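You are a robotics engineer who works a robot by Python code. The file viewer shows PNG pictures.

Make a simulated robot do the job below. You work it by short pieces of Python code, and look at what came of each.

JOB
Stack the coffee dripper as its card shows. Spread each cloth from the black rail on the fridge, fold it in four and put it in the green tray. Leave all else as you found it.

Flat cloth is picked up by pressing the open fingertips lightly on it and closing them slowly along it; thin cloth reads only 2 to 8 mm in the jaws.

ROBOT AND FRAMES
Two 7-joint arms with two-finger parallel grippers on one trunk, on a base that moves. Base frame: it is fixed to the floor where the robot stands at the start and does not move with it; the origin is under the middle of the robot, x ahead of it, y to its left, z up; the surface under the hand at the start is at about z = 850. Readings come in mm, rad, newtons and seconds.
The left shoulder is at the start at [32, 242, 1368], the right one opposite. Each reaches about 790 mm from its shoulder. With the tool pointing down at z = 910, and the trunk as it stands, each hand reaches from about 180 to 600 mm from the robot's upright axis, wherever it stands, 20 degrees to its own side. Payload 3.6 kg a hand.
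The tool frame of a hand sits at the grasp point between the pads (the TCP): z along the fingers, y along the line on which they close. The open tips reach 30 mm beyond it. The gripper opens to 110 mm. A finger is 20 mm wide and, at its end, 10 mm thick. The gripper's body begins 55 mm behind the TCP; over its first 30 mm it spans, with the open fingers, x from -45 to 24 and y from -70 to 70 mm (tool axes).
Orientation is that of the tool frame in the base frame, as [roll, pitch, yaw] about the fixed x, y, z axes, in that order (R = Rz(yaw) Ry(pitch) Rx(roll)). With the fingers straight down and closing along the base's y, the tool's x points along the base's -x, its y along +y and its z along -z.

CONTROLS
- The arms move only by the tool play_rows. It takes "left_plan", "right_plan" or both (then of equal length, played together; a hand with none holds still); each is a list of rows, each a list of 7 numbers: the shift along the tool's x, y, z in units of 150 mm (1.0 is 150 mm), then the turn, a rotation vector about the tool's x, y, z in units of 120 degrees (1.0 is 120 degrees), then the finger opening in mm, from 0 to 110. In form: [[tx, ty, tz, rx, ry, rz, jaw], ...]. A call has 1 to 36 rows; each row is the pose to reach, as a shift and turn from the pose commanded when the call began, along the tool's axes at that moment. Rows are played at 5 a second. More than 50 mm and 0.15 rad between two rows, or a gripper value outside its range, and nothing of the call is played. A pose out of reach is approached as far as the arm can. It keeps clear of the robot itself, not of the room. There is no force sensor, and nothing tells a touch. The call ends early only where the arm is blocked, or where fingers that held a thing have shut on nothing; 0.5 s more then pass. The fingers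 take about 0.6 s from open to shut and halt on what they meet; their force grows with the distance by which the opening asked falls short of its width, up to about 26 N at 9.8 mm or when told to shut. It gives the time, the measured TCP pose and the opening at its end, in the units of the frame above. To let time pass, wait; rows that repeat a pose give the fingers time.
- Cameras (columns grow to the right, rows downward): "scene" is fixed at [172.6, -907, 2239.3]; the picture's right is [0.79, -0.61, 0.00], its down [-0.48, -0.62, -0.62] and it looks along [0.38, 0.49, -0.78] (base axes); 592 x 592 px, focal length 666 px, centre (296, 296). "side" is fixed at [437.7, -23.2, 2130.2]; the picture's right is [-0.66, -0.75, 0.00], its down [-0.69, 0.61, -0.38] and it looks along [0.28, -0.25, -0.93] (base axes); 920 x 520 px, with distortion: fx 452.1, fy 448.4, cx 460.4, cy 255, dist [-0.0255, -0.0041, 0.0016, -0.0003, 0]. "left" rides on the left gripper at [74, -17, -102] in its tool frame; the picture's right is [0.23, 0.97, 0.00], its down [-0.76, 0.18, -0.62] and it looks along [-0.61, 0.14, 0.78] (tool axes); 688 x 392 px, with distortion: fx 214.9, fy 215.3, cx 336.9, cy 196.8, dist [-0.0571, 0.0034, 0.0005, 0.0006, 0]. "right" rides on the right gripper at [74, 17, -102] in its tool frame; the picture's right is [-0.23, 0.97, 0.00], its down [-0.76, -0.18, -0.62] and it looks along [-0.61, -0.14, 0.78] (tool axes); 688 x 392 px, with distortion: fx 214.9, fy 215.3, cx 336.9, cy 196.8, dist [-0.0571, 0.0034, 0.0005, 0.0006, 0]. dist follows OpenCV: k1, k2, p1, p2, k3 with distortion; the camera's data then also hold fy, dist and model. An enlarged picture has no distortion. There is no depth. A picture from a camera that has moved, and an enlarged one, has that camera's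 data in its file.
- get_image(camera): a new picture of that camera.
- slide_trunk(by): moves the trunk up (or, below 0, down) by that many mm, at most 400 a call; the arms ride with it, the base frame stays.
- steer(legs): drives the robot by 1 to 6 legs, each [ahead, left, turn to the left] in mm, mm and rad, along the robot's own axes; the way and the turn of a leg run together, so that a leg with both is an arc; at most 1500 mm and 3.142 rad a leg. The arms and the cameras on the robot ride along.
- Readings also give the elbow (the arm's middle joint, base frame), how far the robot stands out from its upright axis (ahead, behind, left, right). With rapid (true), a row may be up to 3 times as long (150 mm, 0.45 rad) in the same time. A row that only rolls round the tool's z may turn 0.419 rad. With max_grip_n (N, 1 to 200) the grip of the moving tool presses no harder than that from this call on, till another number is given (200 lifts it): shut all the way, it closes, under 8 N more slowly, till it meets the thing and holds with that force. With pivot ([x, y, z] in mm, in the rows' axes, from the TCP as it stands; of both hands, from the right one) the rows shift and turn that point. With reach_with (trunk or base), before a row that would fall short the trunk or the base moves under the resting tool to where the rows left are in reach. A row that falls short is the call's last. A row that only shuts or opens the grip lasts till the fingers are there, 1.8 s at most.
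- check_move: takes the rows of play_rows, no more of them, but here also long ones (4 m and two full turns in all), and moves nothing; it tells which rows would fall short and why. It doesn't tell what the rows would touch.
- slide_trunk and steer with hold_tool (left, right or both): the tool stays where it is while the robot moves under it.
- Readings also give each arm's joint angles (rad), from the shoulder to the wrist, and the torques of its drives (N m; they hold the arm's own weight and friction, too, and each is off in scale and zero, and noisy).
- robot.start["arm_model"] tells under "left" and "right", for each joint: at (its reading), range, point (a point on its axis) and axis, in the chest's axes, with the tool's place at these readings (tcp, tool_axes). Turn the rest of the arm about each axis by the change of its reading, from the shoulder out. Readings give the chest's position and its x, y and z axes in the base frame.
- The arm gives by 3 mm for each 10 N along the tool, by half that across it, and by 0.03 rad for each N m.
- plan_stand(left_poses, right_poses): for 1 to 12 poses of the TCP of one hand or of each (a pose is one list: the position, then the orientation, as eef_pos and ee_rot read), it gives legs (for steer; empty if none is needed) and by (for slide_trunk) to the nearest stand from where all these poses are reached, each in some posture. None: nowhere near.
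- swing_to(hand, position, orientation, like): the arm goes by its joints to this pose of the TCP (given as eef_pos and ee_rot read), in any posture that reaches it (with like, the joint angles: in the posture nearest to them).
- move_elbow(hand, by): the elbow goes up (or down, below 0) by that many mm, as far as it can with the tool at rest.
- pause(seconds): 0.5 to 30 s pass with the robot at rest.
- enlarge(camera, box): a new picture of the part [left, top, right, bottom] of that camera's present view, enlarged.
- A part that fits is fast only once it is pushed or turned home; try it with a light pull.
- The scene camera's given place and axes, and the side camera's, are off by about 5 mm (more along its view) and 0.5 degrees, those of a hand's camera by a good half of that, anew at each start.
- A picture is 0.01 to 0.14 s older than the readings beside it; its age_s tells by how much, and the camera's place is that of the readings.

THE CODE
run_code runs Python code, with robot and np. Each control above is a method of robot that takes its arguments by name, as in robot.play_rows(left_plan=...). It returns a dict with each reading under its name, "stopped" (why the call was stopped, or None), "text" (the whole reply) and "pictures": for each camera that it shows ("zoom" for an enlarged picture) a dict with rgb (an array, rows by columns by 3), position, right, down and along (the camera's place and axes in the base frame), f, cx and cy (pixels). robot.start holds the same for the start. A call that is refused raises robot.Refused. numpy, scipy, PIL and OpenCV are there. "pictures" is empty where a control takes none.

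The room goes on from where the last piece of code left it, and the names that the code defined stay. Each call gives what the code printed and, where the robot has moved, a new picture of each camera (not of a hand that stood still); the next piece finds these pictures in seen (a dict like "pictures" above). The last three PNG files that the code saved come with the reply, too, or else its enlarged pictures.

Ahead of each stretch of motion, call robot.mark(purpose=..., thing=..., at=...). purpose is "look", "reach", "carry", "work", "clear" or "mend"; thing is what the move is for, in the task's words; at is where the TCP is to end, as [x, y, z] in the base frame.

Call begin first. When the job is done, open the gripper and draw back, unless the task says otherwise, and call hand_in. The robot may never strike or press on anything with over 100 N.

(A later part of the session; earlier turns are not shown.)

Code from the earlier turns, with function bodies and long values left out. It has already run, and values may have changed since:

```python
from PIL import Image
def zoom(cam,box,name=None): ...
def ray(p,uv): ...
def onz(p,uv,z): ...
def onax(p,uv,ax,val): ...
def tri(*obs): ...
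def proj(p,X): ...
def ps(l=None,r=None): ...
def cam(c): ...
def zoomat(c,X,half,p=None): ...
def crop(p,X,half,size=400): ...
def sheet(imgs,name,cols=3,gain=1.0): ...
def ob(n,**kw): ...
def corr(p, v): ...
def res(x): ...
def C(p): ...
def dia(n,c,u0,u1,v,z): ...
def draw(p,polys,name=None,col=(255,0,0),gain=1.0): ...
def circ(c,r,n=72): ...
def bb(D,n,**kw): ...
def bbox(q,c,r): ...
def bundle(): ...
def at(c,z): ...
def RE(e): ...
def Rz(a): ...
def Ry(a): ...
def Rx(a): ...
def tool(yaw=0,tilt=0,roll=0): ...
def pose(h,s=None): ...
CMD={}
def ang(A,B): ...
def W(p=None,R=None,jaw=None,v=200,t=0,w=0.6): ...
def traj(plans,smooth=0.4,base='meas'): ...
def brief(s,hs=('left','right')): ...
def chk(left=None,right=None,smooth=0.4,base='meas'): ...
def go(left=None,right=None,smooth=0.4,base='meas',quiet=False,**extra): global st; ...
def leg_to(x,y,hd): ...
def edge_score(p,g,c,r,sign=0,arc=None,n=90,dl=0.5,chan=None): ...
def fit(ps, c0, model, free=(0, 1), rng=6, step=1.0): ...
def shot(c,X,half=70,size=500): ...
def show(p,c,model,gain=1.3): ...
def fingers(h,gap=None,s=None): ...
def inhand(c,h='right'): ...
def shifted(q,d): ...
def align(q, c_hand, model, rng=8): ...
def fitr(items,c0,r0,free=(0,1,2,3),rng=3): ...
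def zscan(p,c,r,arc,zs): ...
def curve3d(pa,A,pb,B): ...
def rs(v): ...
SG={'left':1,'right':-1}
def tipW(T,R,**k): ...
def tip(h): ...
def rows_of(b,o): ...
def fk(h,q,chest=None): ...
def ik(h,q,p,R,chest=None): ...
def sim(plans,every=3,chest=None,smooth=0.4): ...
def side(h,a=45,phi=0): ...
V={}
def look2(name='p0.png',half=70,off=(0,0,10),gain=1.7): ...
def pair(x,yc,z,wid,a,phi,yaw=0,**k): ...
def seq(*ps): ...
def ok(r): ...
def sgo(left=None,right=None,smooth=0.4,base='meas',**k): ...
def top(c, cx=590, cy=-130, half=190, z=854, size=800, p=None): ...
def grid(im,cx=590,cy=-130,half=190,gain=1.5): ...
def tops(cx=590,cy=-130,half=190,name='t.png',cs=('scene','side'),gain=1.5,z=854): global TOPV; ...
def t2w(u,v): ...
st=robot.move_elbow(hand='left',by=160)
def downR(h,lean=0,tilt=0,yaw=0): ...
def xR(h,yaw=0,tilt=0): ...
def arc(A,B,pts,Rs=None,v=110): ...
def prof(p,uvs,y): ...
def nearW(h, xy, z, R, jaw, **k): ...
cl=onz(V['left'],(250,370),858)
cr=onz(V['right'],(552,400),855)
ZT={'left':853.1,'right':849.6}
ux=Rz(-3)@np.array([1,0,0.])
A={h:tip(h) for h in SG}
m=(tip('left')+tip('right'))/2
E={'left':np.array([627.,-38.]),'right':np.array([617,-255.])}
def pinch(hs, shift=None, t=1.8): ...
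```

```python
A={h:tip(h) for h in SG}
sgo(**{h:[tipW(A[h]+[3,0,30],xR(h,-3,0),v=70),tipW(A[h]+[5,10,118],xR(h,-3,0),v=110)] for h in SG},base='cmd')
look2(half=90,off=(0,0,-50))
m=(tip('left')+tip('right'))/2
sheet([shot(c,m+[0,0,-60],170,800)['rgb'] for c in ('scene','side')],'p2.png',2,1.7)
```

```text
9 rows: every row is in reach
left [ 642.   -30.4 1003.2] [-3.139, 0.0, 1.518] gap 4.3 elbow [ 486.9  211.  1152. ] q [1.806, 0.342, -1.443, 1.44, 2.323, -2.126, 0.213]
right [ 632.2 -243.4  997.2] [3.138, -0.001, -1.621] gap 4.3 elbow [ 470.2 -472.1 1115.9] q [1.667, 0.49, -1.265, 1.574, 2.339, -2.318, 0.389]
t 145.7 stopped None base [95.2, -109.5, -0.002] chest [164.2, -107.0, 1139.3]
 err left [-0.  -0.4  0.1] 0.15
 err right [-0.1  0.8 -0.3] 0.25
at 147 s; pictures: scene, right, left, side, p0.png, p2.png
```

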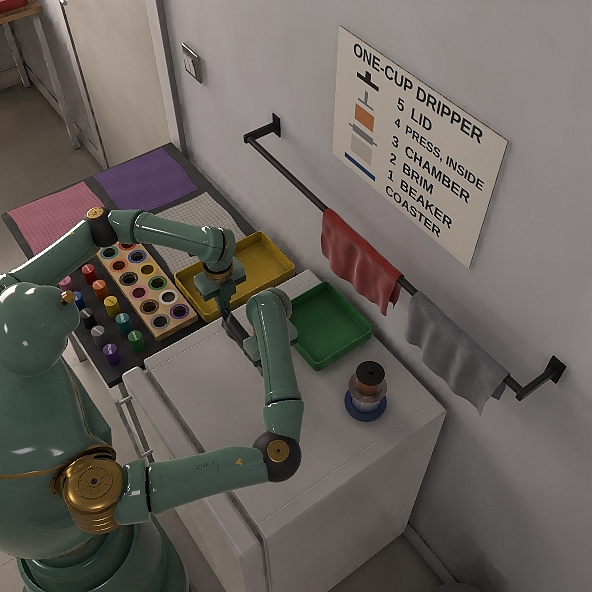

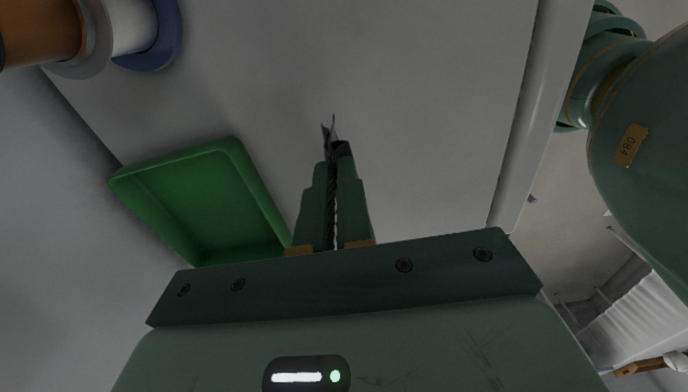

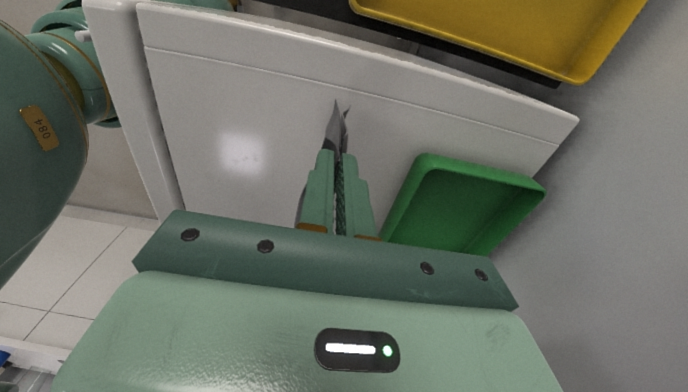

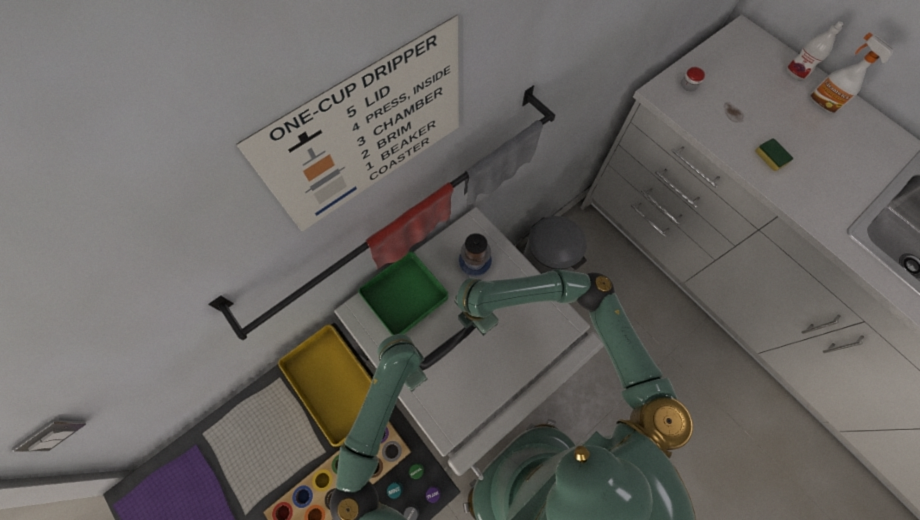

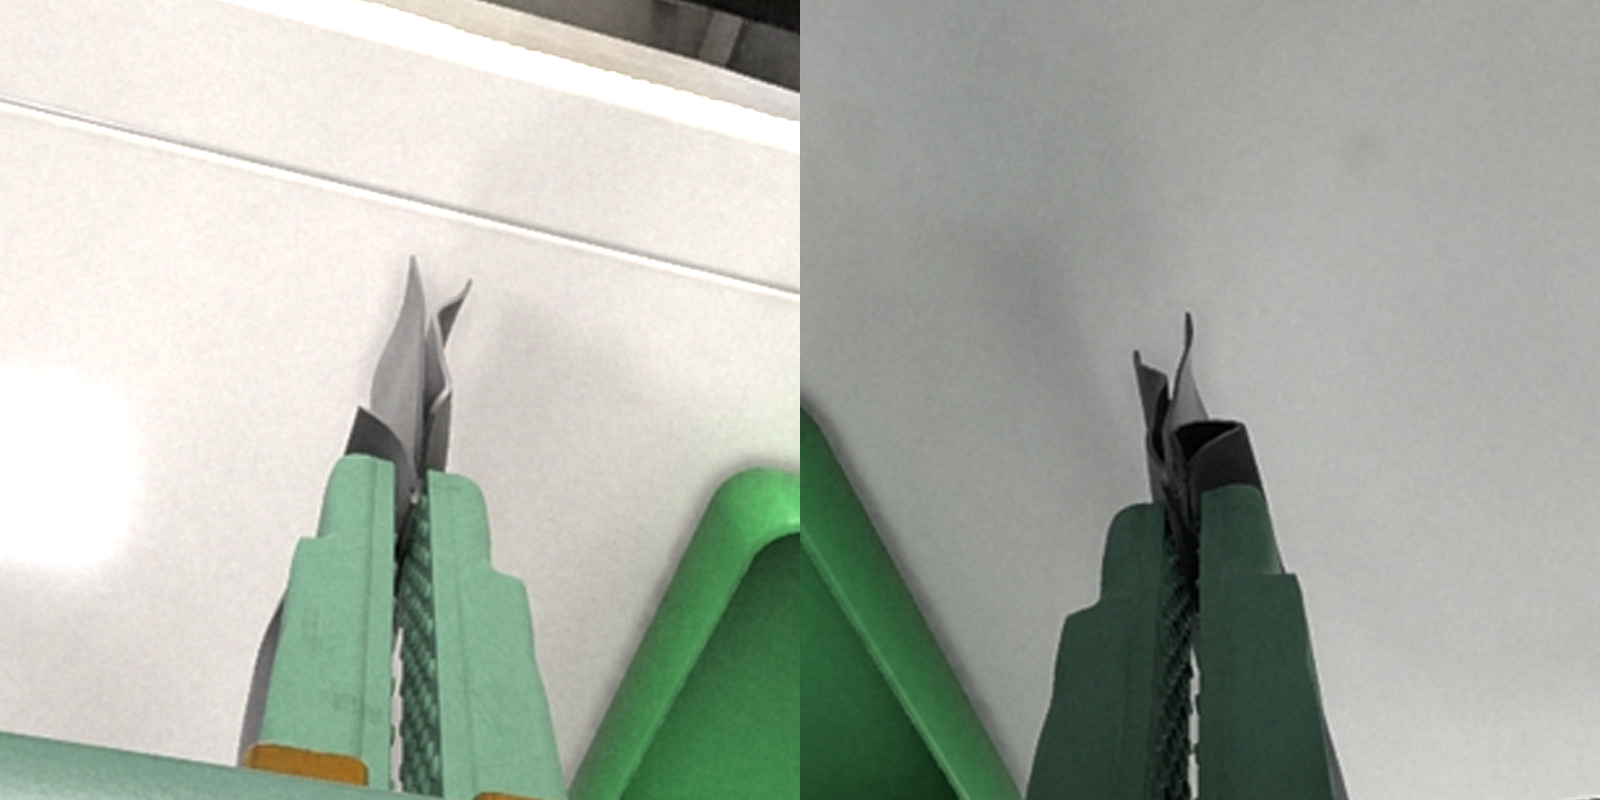

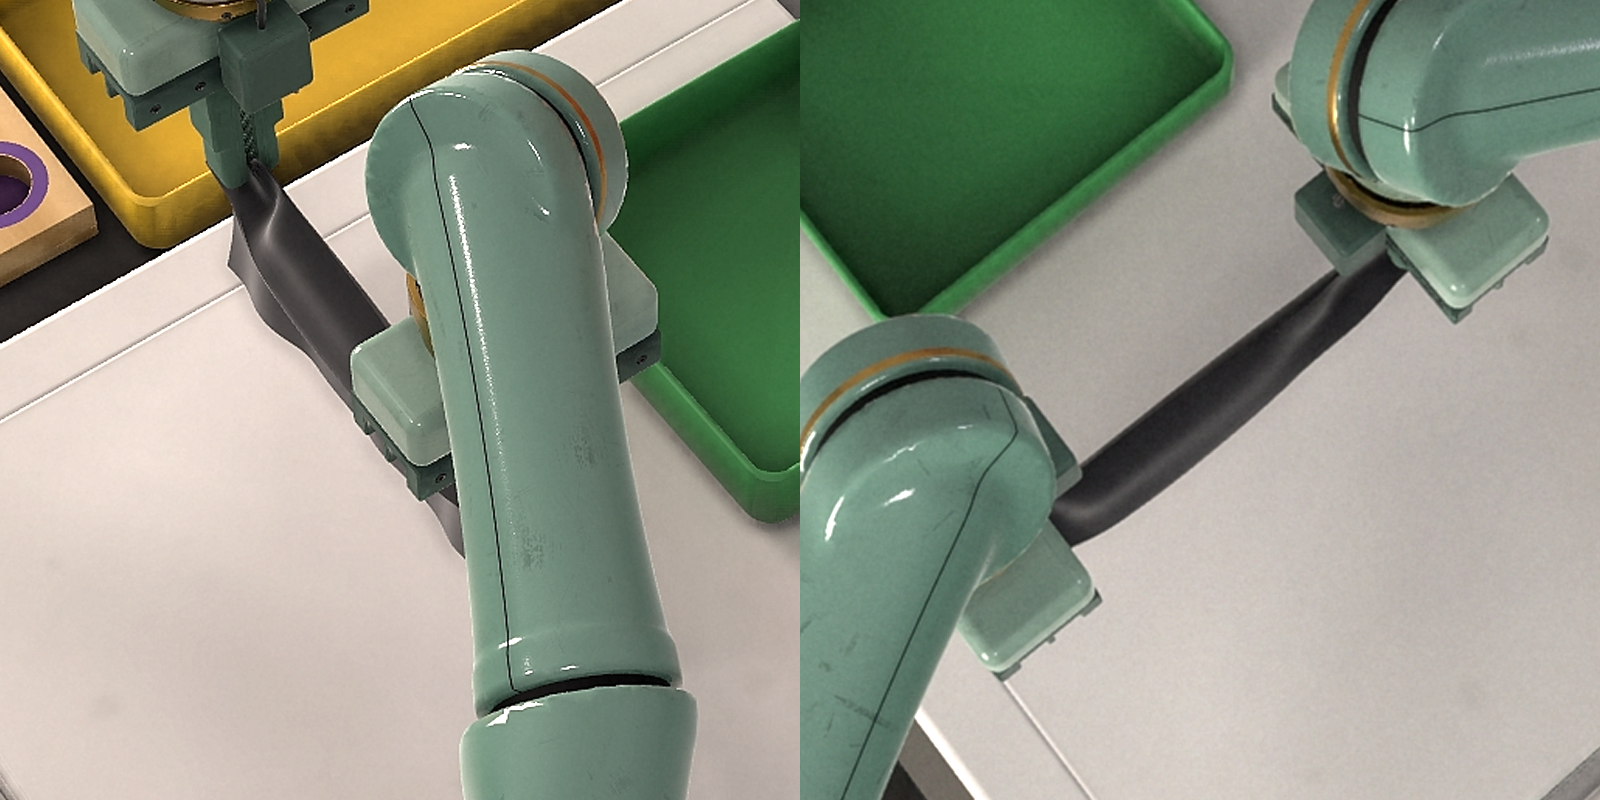

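```python
A={h:tip(h) for h in SG}
def layx(h,dx,dz,v): return tipW(np.r_[A[h][:2]+dx*ux[:2],ZT[h]+dz],xR(h,-3,0),v=v)
sgo(**{h:[layx(h,-8,98,70),layx(h,-55,55,80),layx(h,-105,22,80),layx(h,-104,8,40),layx(h,-102,0 if h=='left' else -0.8,25)] for h in SG})
look2('p1.png',half=90,off=(20,0,0))
go(**{h:[W(CMD[h][0]-25*ux+[0,0,0.3],jaw=48,t=1.6)] for h in SG},smooth=0,base='cmd')
look2(half=90,off=(20,0,0))
tops()
```

```text
15 rows: every row is in reach
left [539.4 -25.3 884.9] [-3.139, 0.002, 1.518] gap 4.3 elbow [ 468.   255.1 1080.8] q [1.571, 0.49, -1.539, 1.909, 2.005, -1.909, 0.41]
right [ 529.9 -237.7  880.5] [3.141, -0.002, -1.63] gap 4.3 elbow [ 434.1 -508.  1038.1] q [1.368, 0.621, -1.321, 2.012, 2.014, -2.126, 0.546]
t 150.5 stopped None base [95.2, -109.4, -0.002] chest [163.4, -106.9, 1139.2]
 err left [-0.7 -0.2  1.8] 0.19
 err right [-0.3  0.4  1.7] 0.41
left [515.2 -23.4 884.2] [3.135, 0.0, 1.52] gap 48.0 elbow [ 463.9  262.1 1077.9] q [1.56, 0.515, -1.546, 2.014, 1.99, -1.92, 0.499]
right [ 505.8 -237.   880.5] [-3.138, 0.004, -1.625] gap 48.0 elbow [ 429. -515. 1038.] q [1.367, 0.648, -1.344, 2.11, 2.009, -2.114, 0.611]
t 152.5 stopped None base [95.2, -109.5, -0.002] chest [163.9, -107.0, 1139.2]
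 err left [0.1 0.3 0.8] 0.39
 err right [ 0.5 -0.2  1.4] 0.33
at 152 s; pictures: scene, right, left, side, p1.png, p0.png, t.png
```

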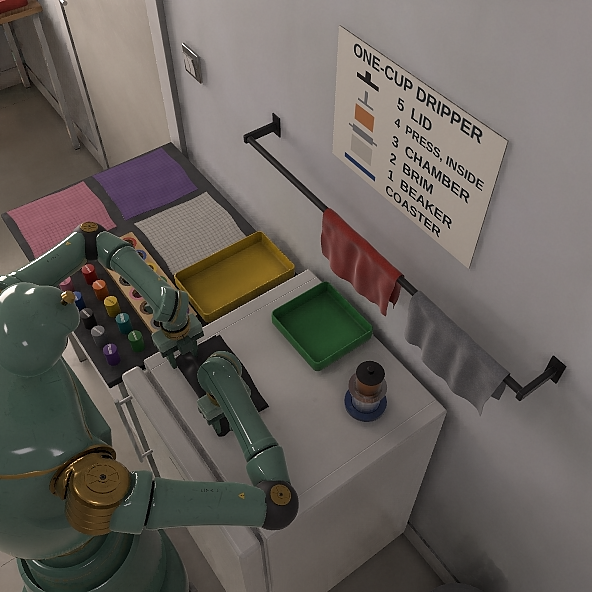

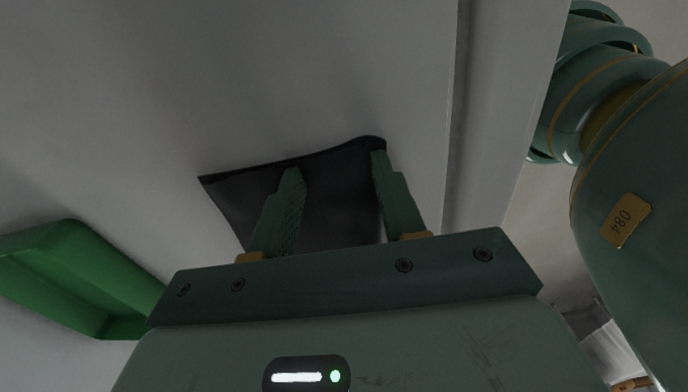

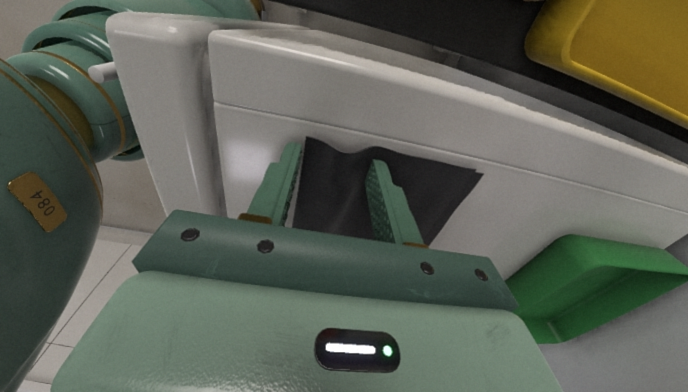

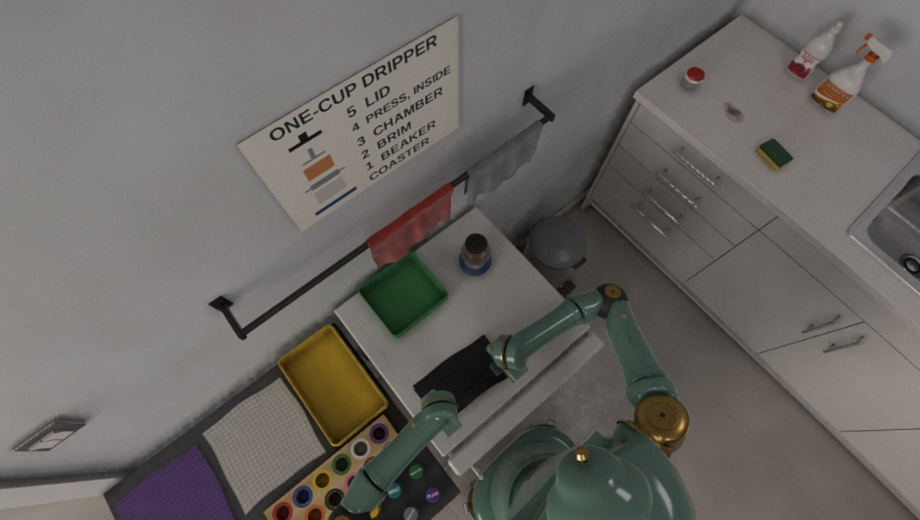

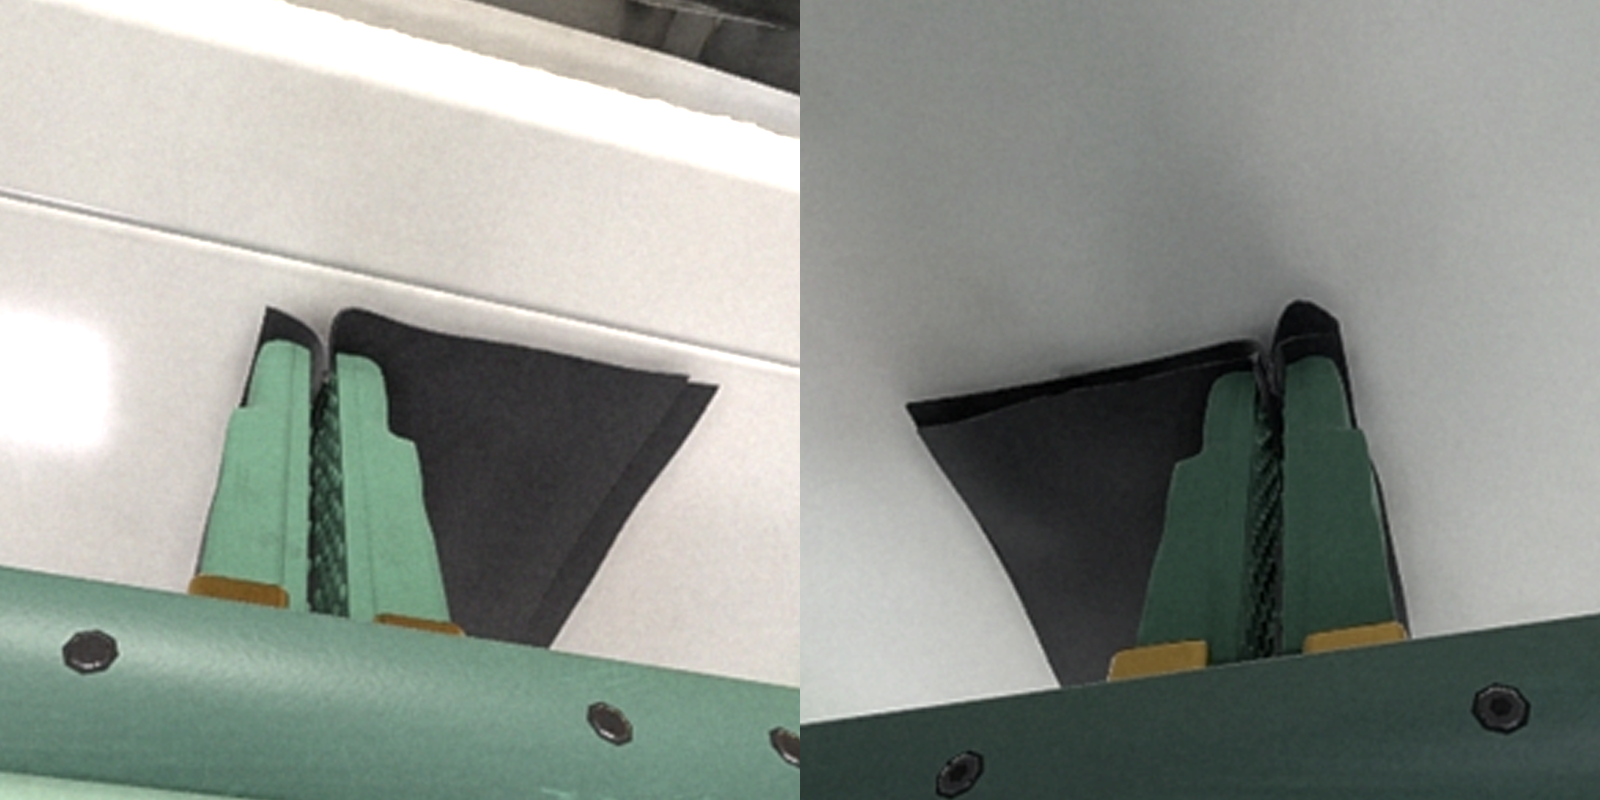

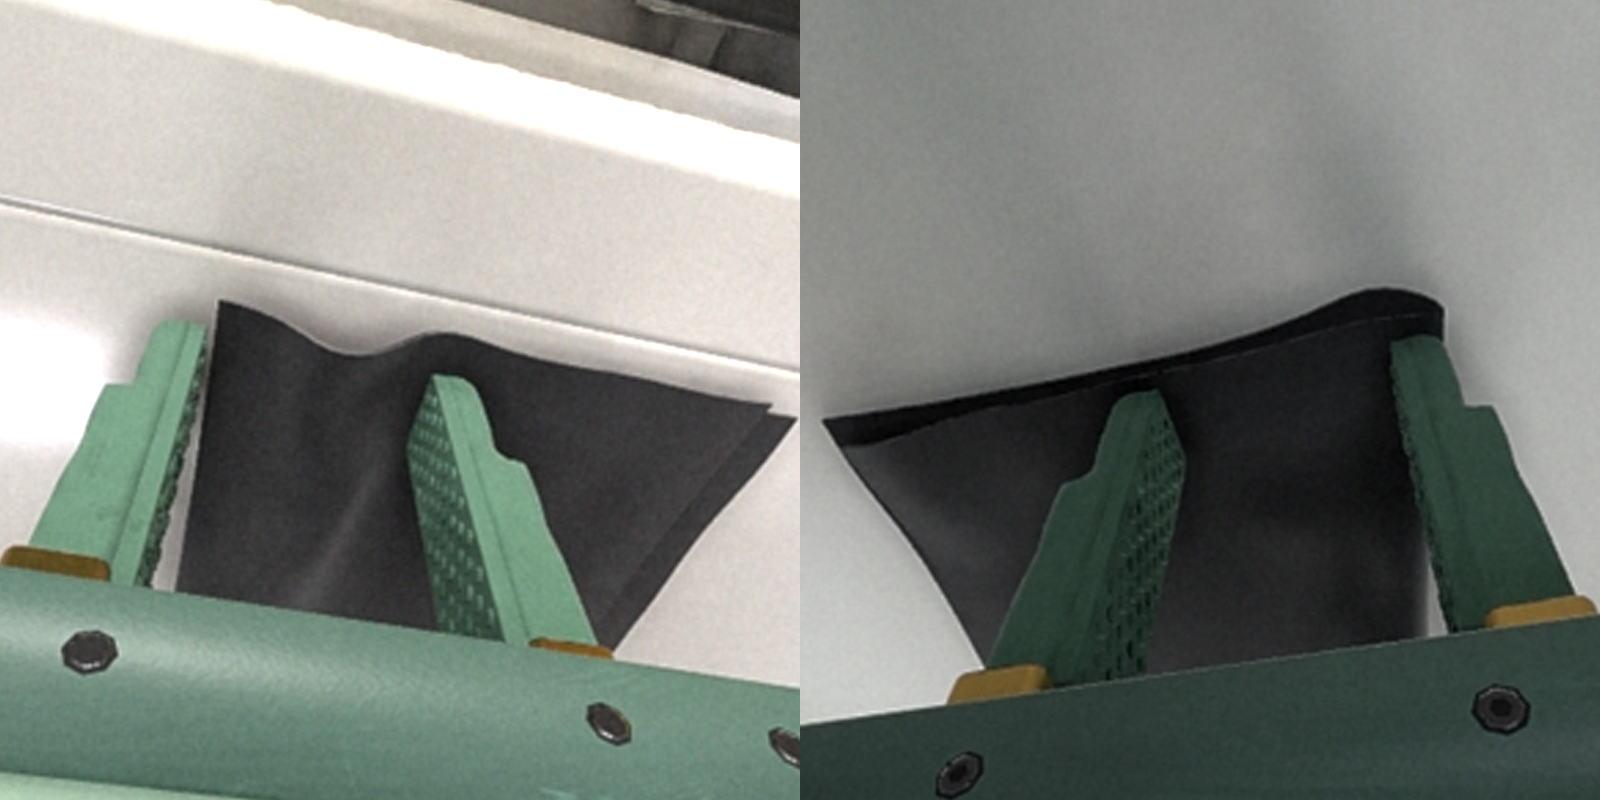

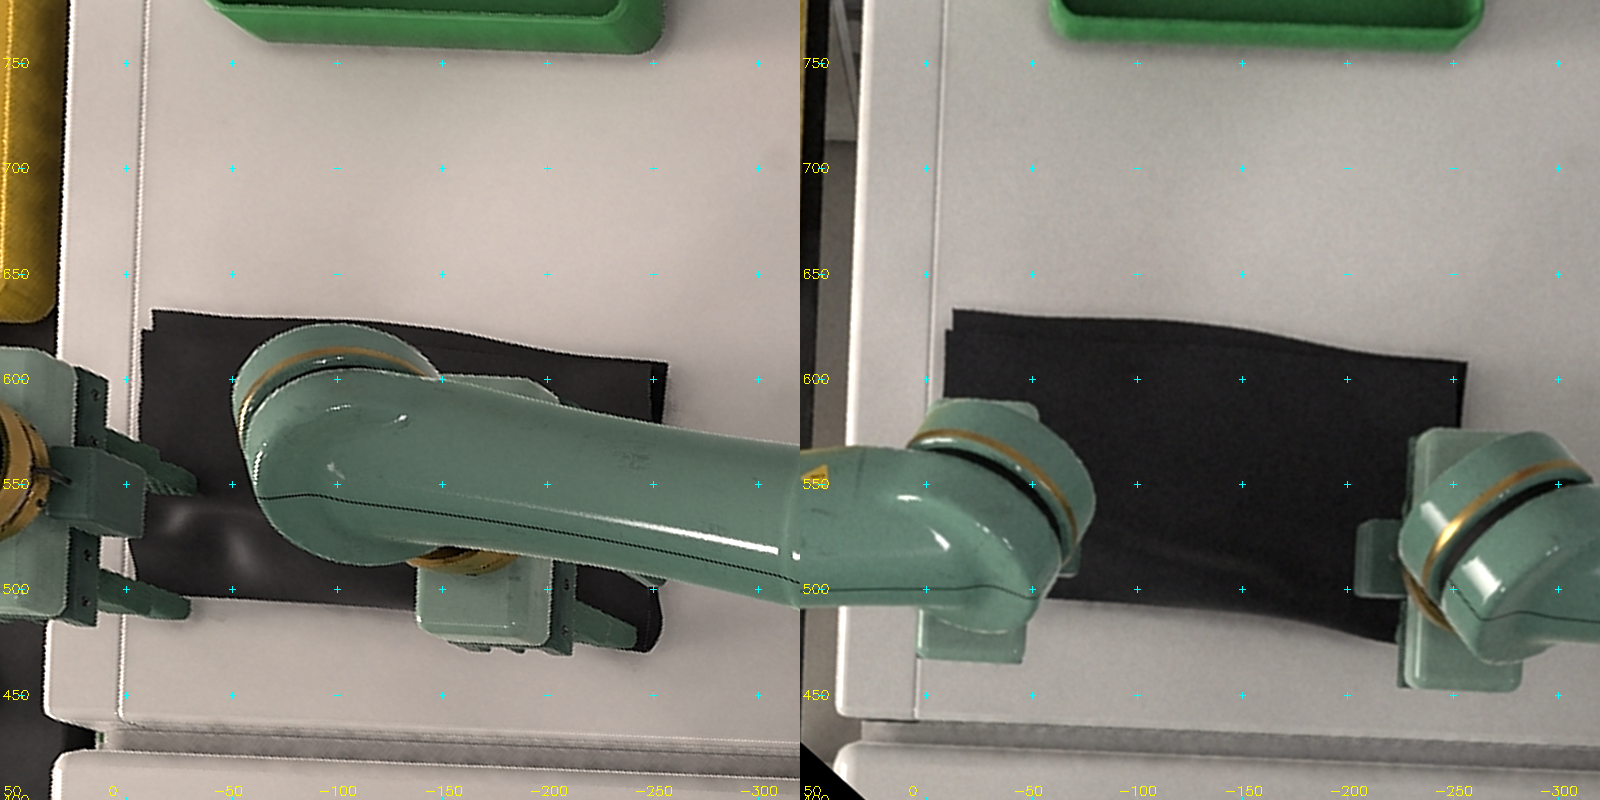

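```python
robot.mark(purpose='reach',thing='black cloth (centre line)',at=[554,-134,880])
Lp=tip('left');Rp=tip('right')
sgo(left=[tipW(Lp+[0,0,35],xR('left',-3),v=100),tipW([610,110,1030],tool(-15,25,20),jaw=55,v=160,w=0.7)],
    right=[tipW(Rp+[0,0,35],xR('right',-3),v=100),tipW([554,-134,ZT['right']+30],tool(-4.5,0),jaw=50,v=160,w=0.7)])
tops()
def rtop(h,cx,cy,half,z):
    p=C(dict(cam(h),cam=h)); return grid(top(h,cx,cy,half,z=z,p=p),cx,cy,half,1.6)
Image.fromarray(rtop('right',590,-130,190,850.5)).save('p0.png')
```

```text
16 rows: every row is in reach
left [ 598.4  113.3 1056.2] [2.986, 0.403, 2.499] gap 53.8 elbow [ 379.9  378.1 1165.1] q [1.887, 0.983, -1.391, 2.1, 2.009, -1.808, 1.08]
right [ 554.2 -133.9  907.9] [-3.133, -0.005, 3.063] gap 48.2 elbow [ 488.  -413.9 1112.1] q [1.693, 0.298, -1.602, 1.738, 2.091, -1.866, 2.112]
t 156.0 stopped None base [95.2, -109.4, -0.002] chest [164.2, -107.1, 1139.0]
 err left [ 0.6  0.  -1. ] 0.34
 err right [ 0.2  0.1 -1.7] 0.57
at 156 s; pictures: scene, right, left, side, t.png, p0.png
```

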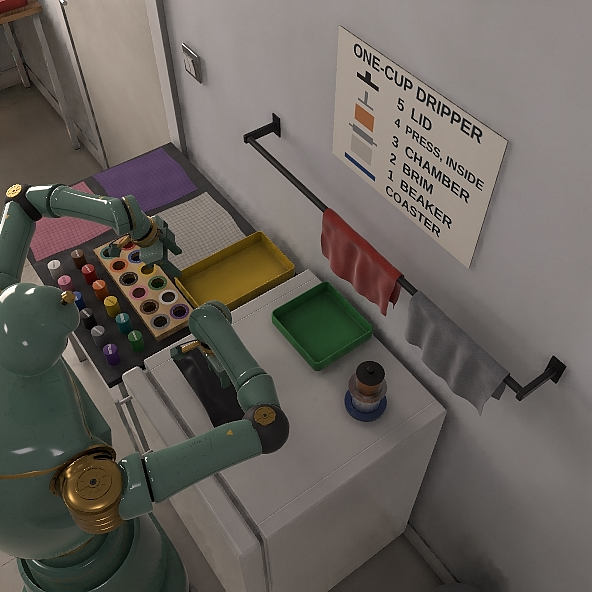

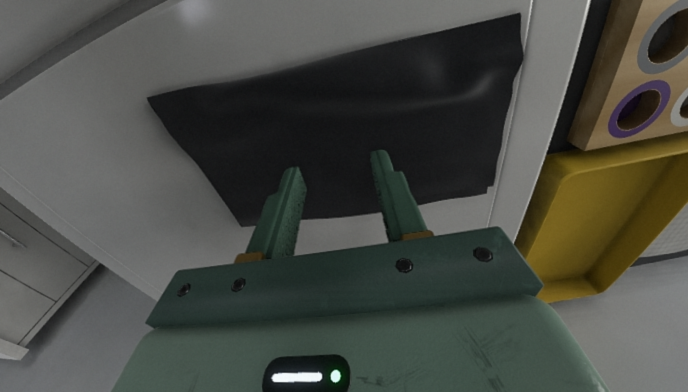

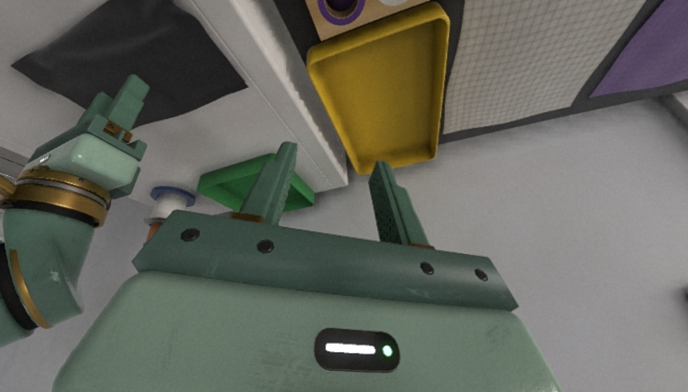

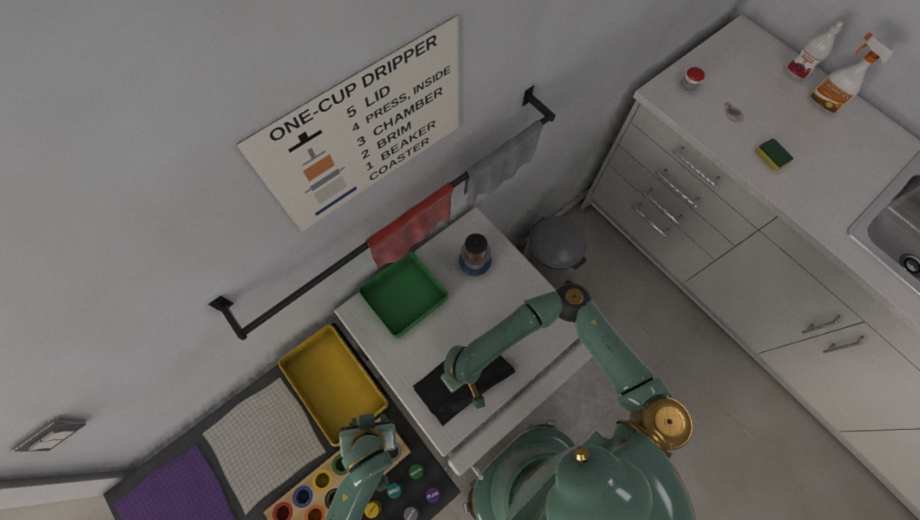

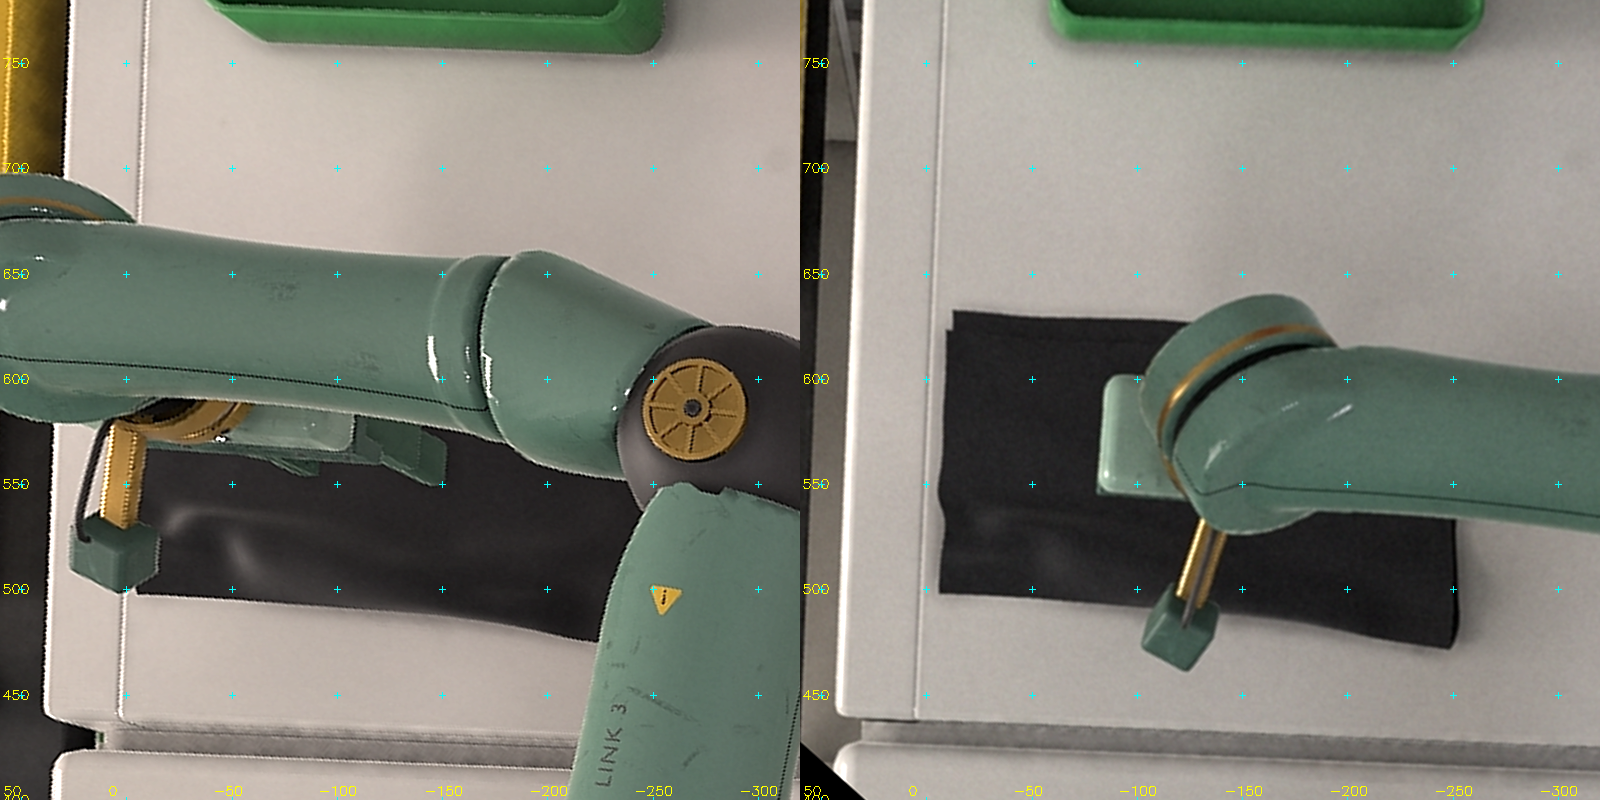

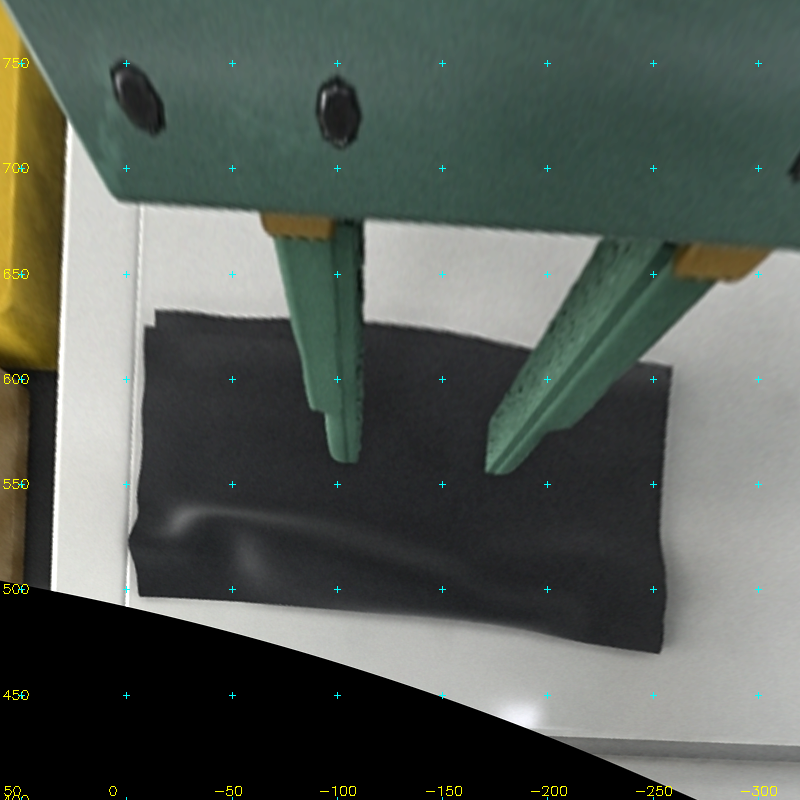

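```python
print(st.keys())
print(pose('right'),pose('left'))
```

```text
dict_keys(['stopped', 'text', 'time_s', 'left_eef_pos', 'left_ee_rot', 'left_finger_gap', 'left_joint angles', 'left_joint torques', 'left_elbow', 'right_eef_pos', 'right_ee_rot', 'right_finger_gap', 'right_joint angles', 'right_joint torques', 'right_elbow', "left joints allow a turn about the tool's z of", "right joints allow a turn about the tool's z of", 'trunk travel left (down, up)', 'robot x, y, heading', 'stands out', 'chest position', 'chest axes', 'pictures'])
(array([ 554.2, -133.9,  907.9]), array([[-1. ,  0.1, -0. ],
       [ 0.1,  1. , -0. ],
       [ 0. , -0. , -1. ]])) (array([ 598.4,  113.3, 1056.2]), array([[-0.7,  0.5,  0.4],
       [ 0.6,  0.8, -0.1],
       [-0.4,  0.1, -0.9]]))
at 156 s; pictures: none, as the robot has not moved
```

```python
from PIL import Image
ps=cam('scene'); pd=cam('side')
Image.fromarray(ps['rgb']).resize((1184,1184),Image.LANCZOS).save('a.png')
Image.fromarray(pd['rgb']).resize((1840,1040),Image.LANCZOS).save('b.png')
tops(660,-160,300,'t.png')
```

```text
at 156 s; pictures: a.png, b.png, t.png
```

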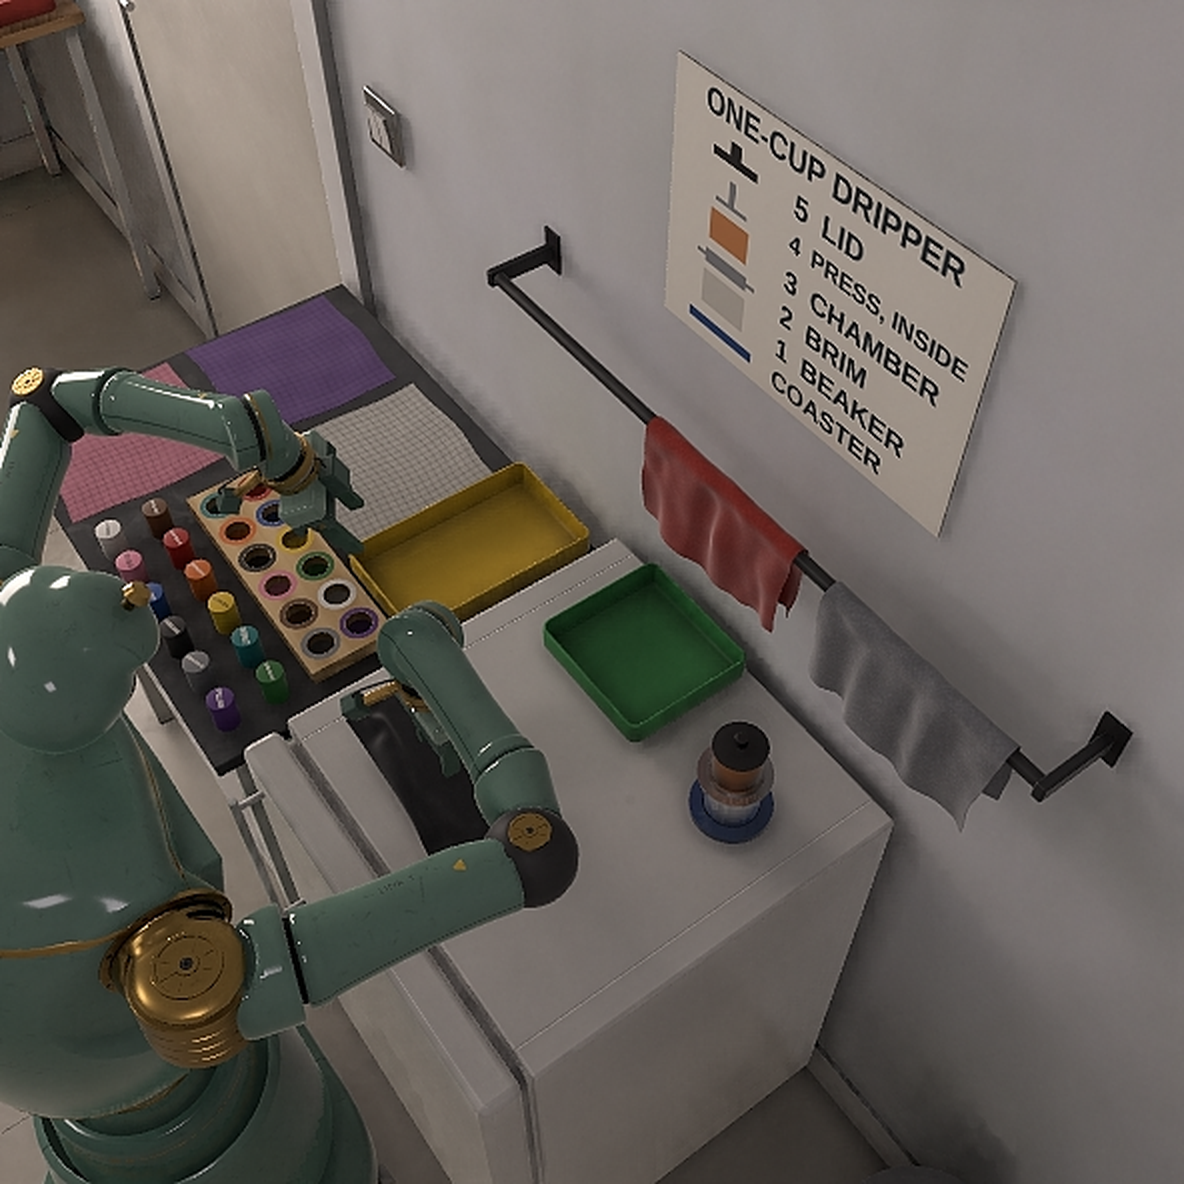

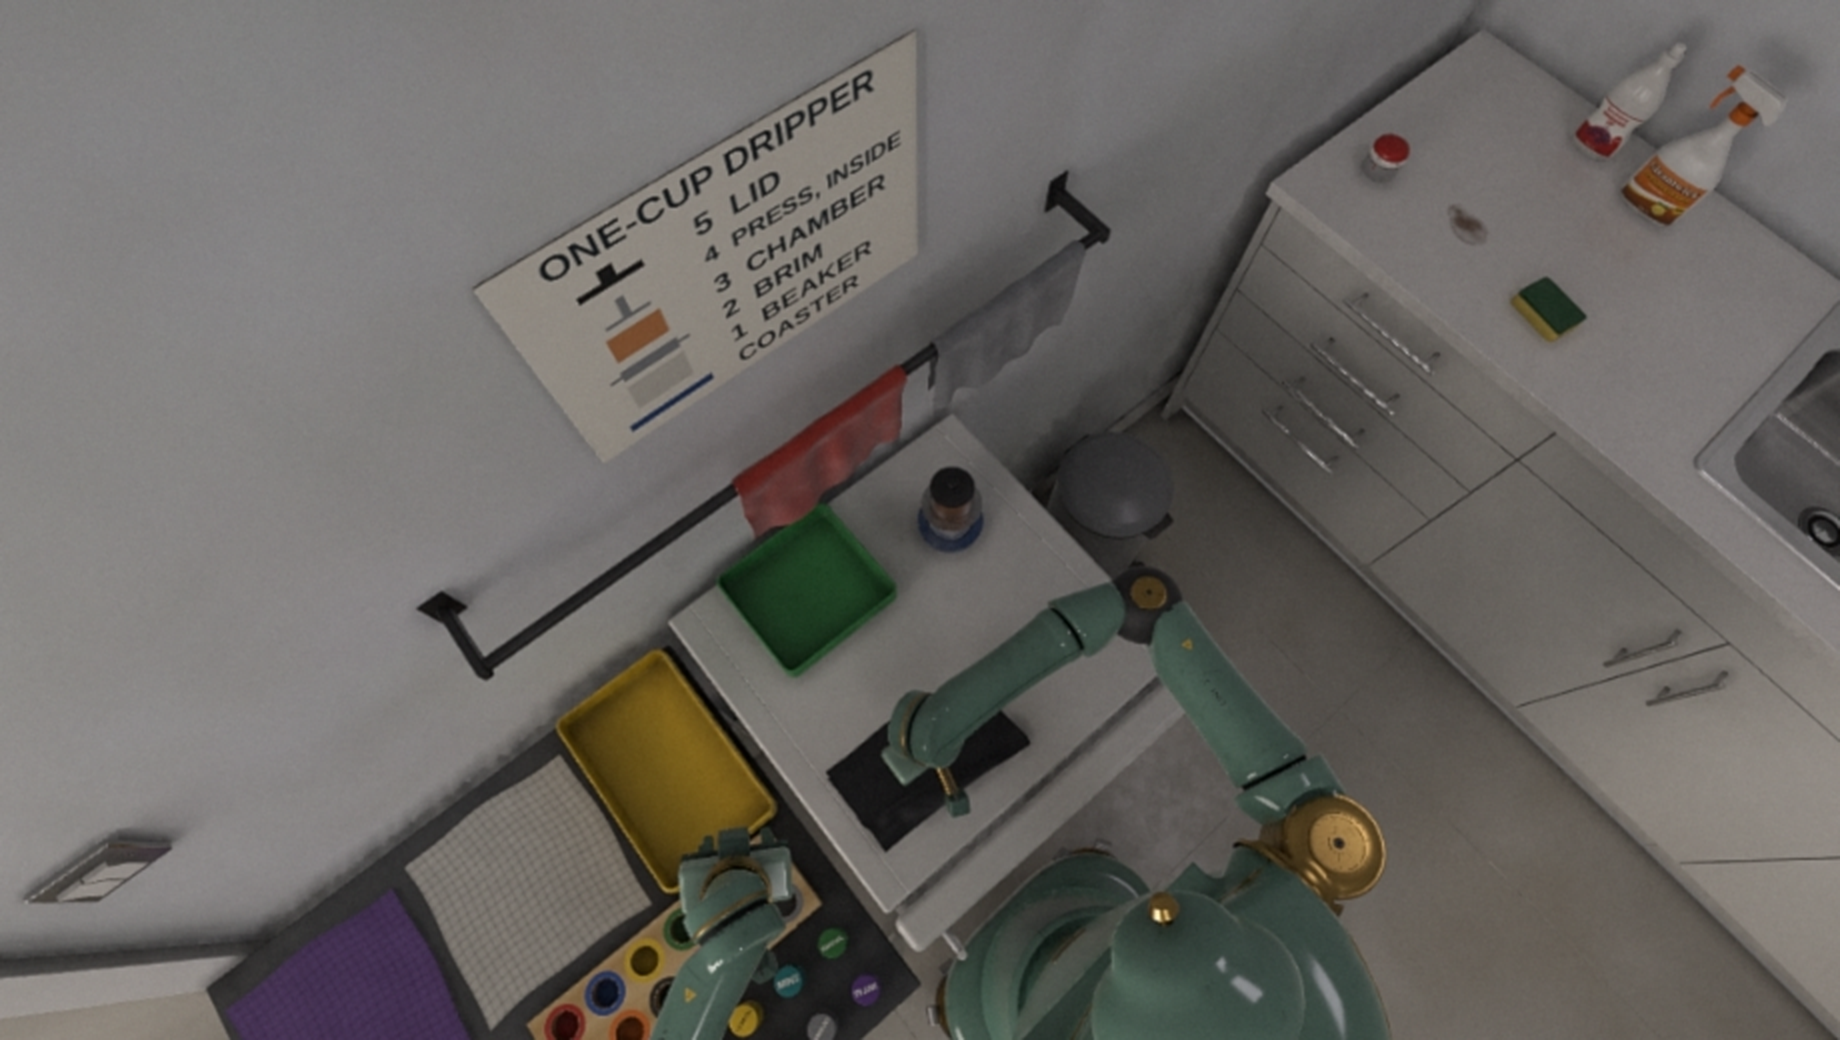

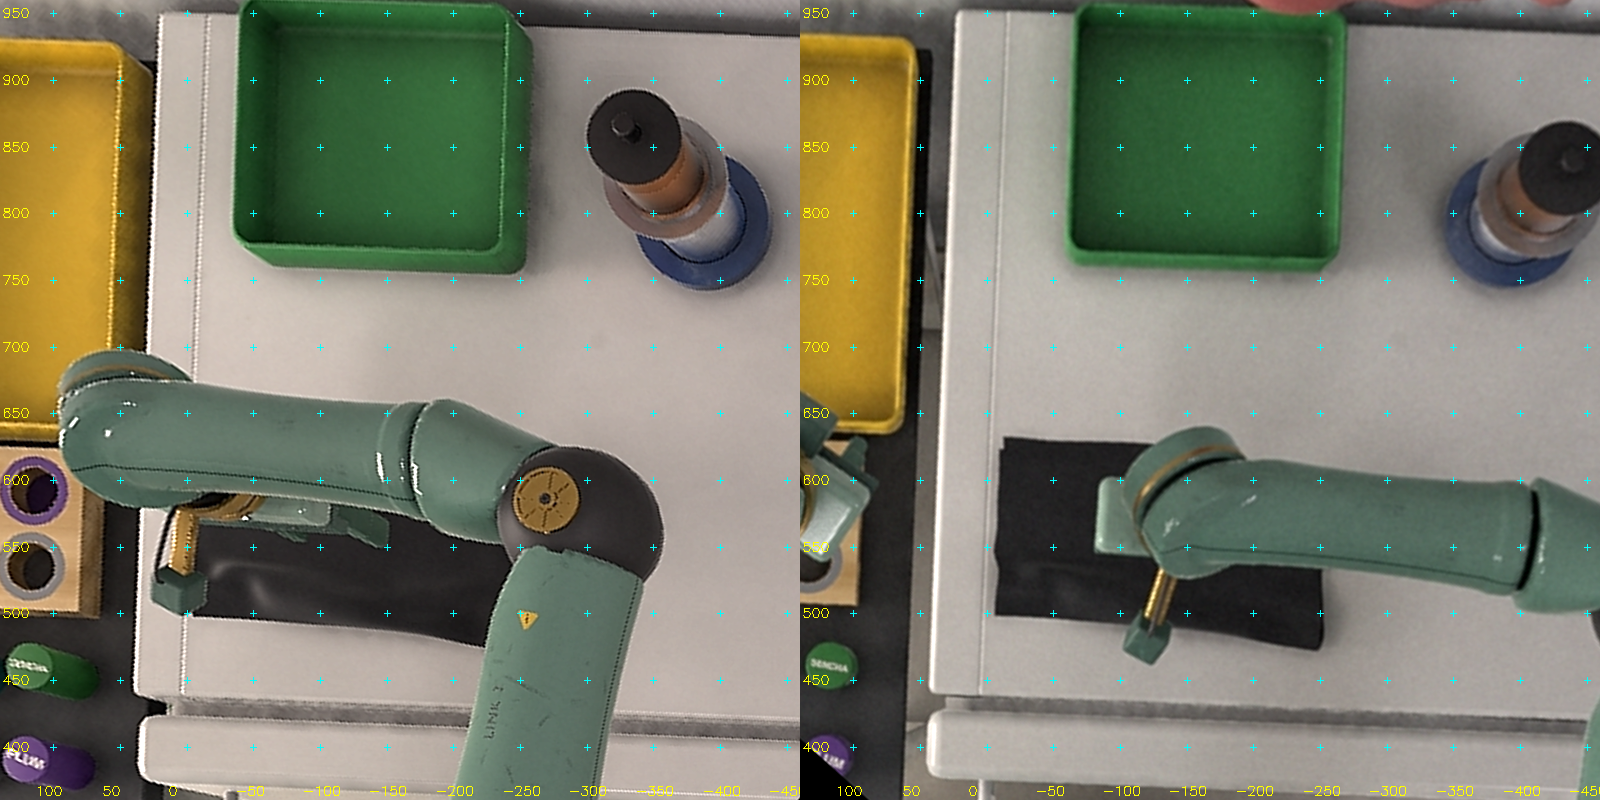

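```python
R2=tool(-4.5,0)
robot.mark(purpose='reach',thing='black cloth',at=[554,-132.5,878])
go(right=[tipW([554,-132.5,858],R2,jaw=50,v=90),tipW([554,-132.5,848.3],R2,v=30)],smooth=0.2)
print(tip('right'))
V['right']=shot('right',tip('right'),110,900); sheet([V['right']['rgb']],'p0.png',1,2.0)
```

```text
right [ 553.8 -131.7  880.3] [3.136, 0.005, 3.061] gap 48.5 elbow [ 486.  -414.  1092.1] q [1.628, 0.298, -1.614, 1.733, 1.993, -1.819, 2.089]
t 157.0 stopped None base [95.3, -109.4, -0.002] chest [163.8, -106.9, 1139.2]
 err right [-0.2  0.8  2. ] 0.45
[ 554.  -131.5  850.3]
at 157 s; pictures: scene, right, side, p0.png
```

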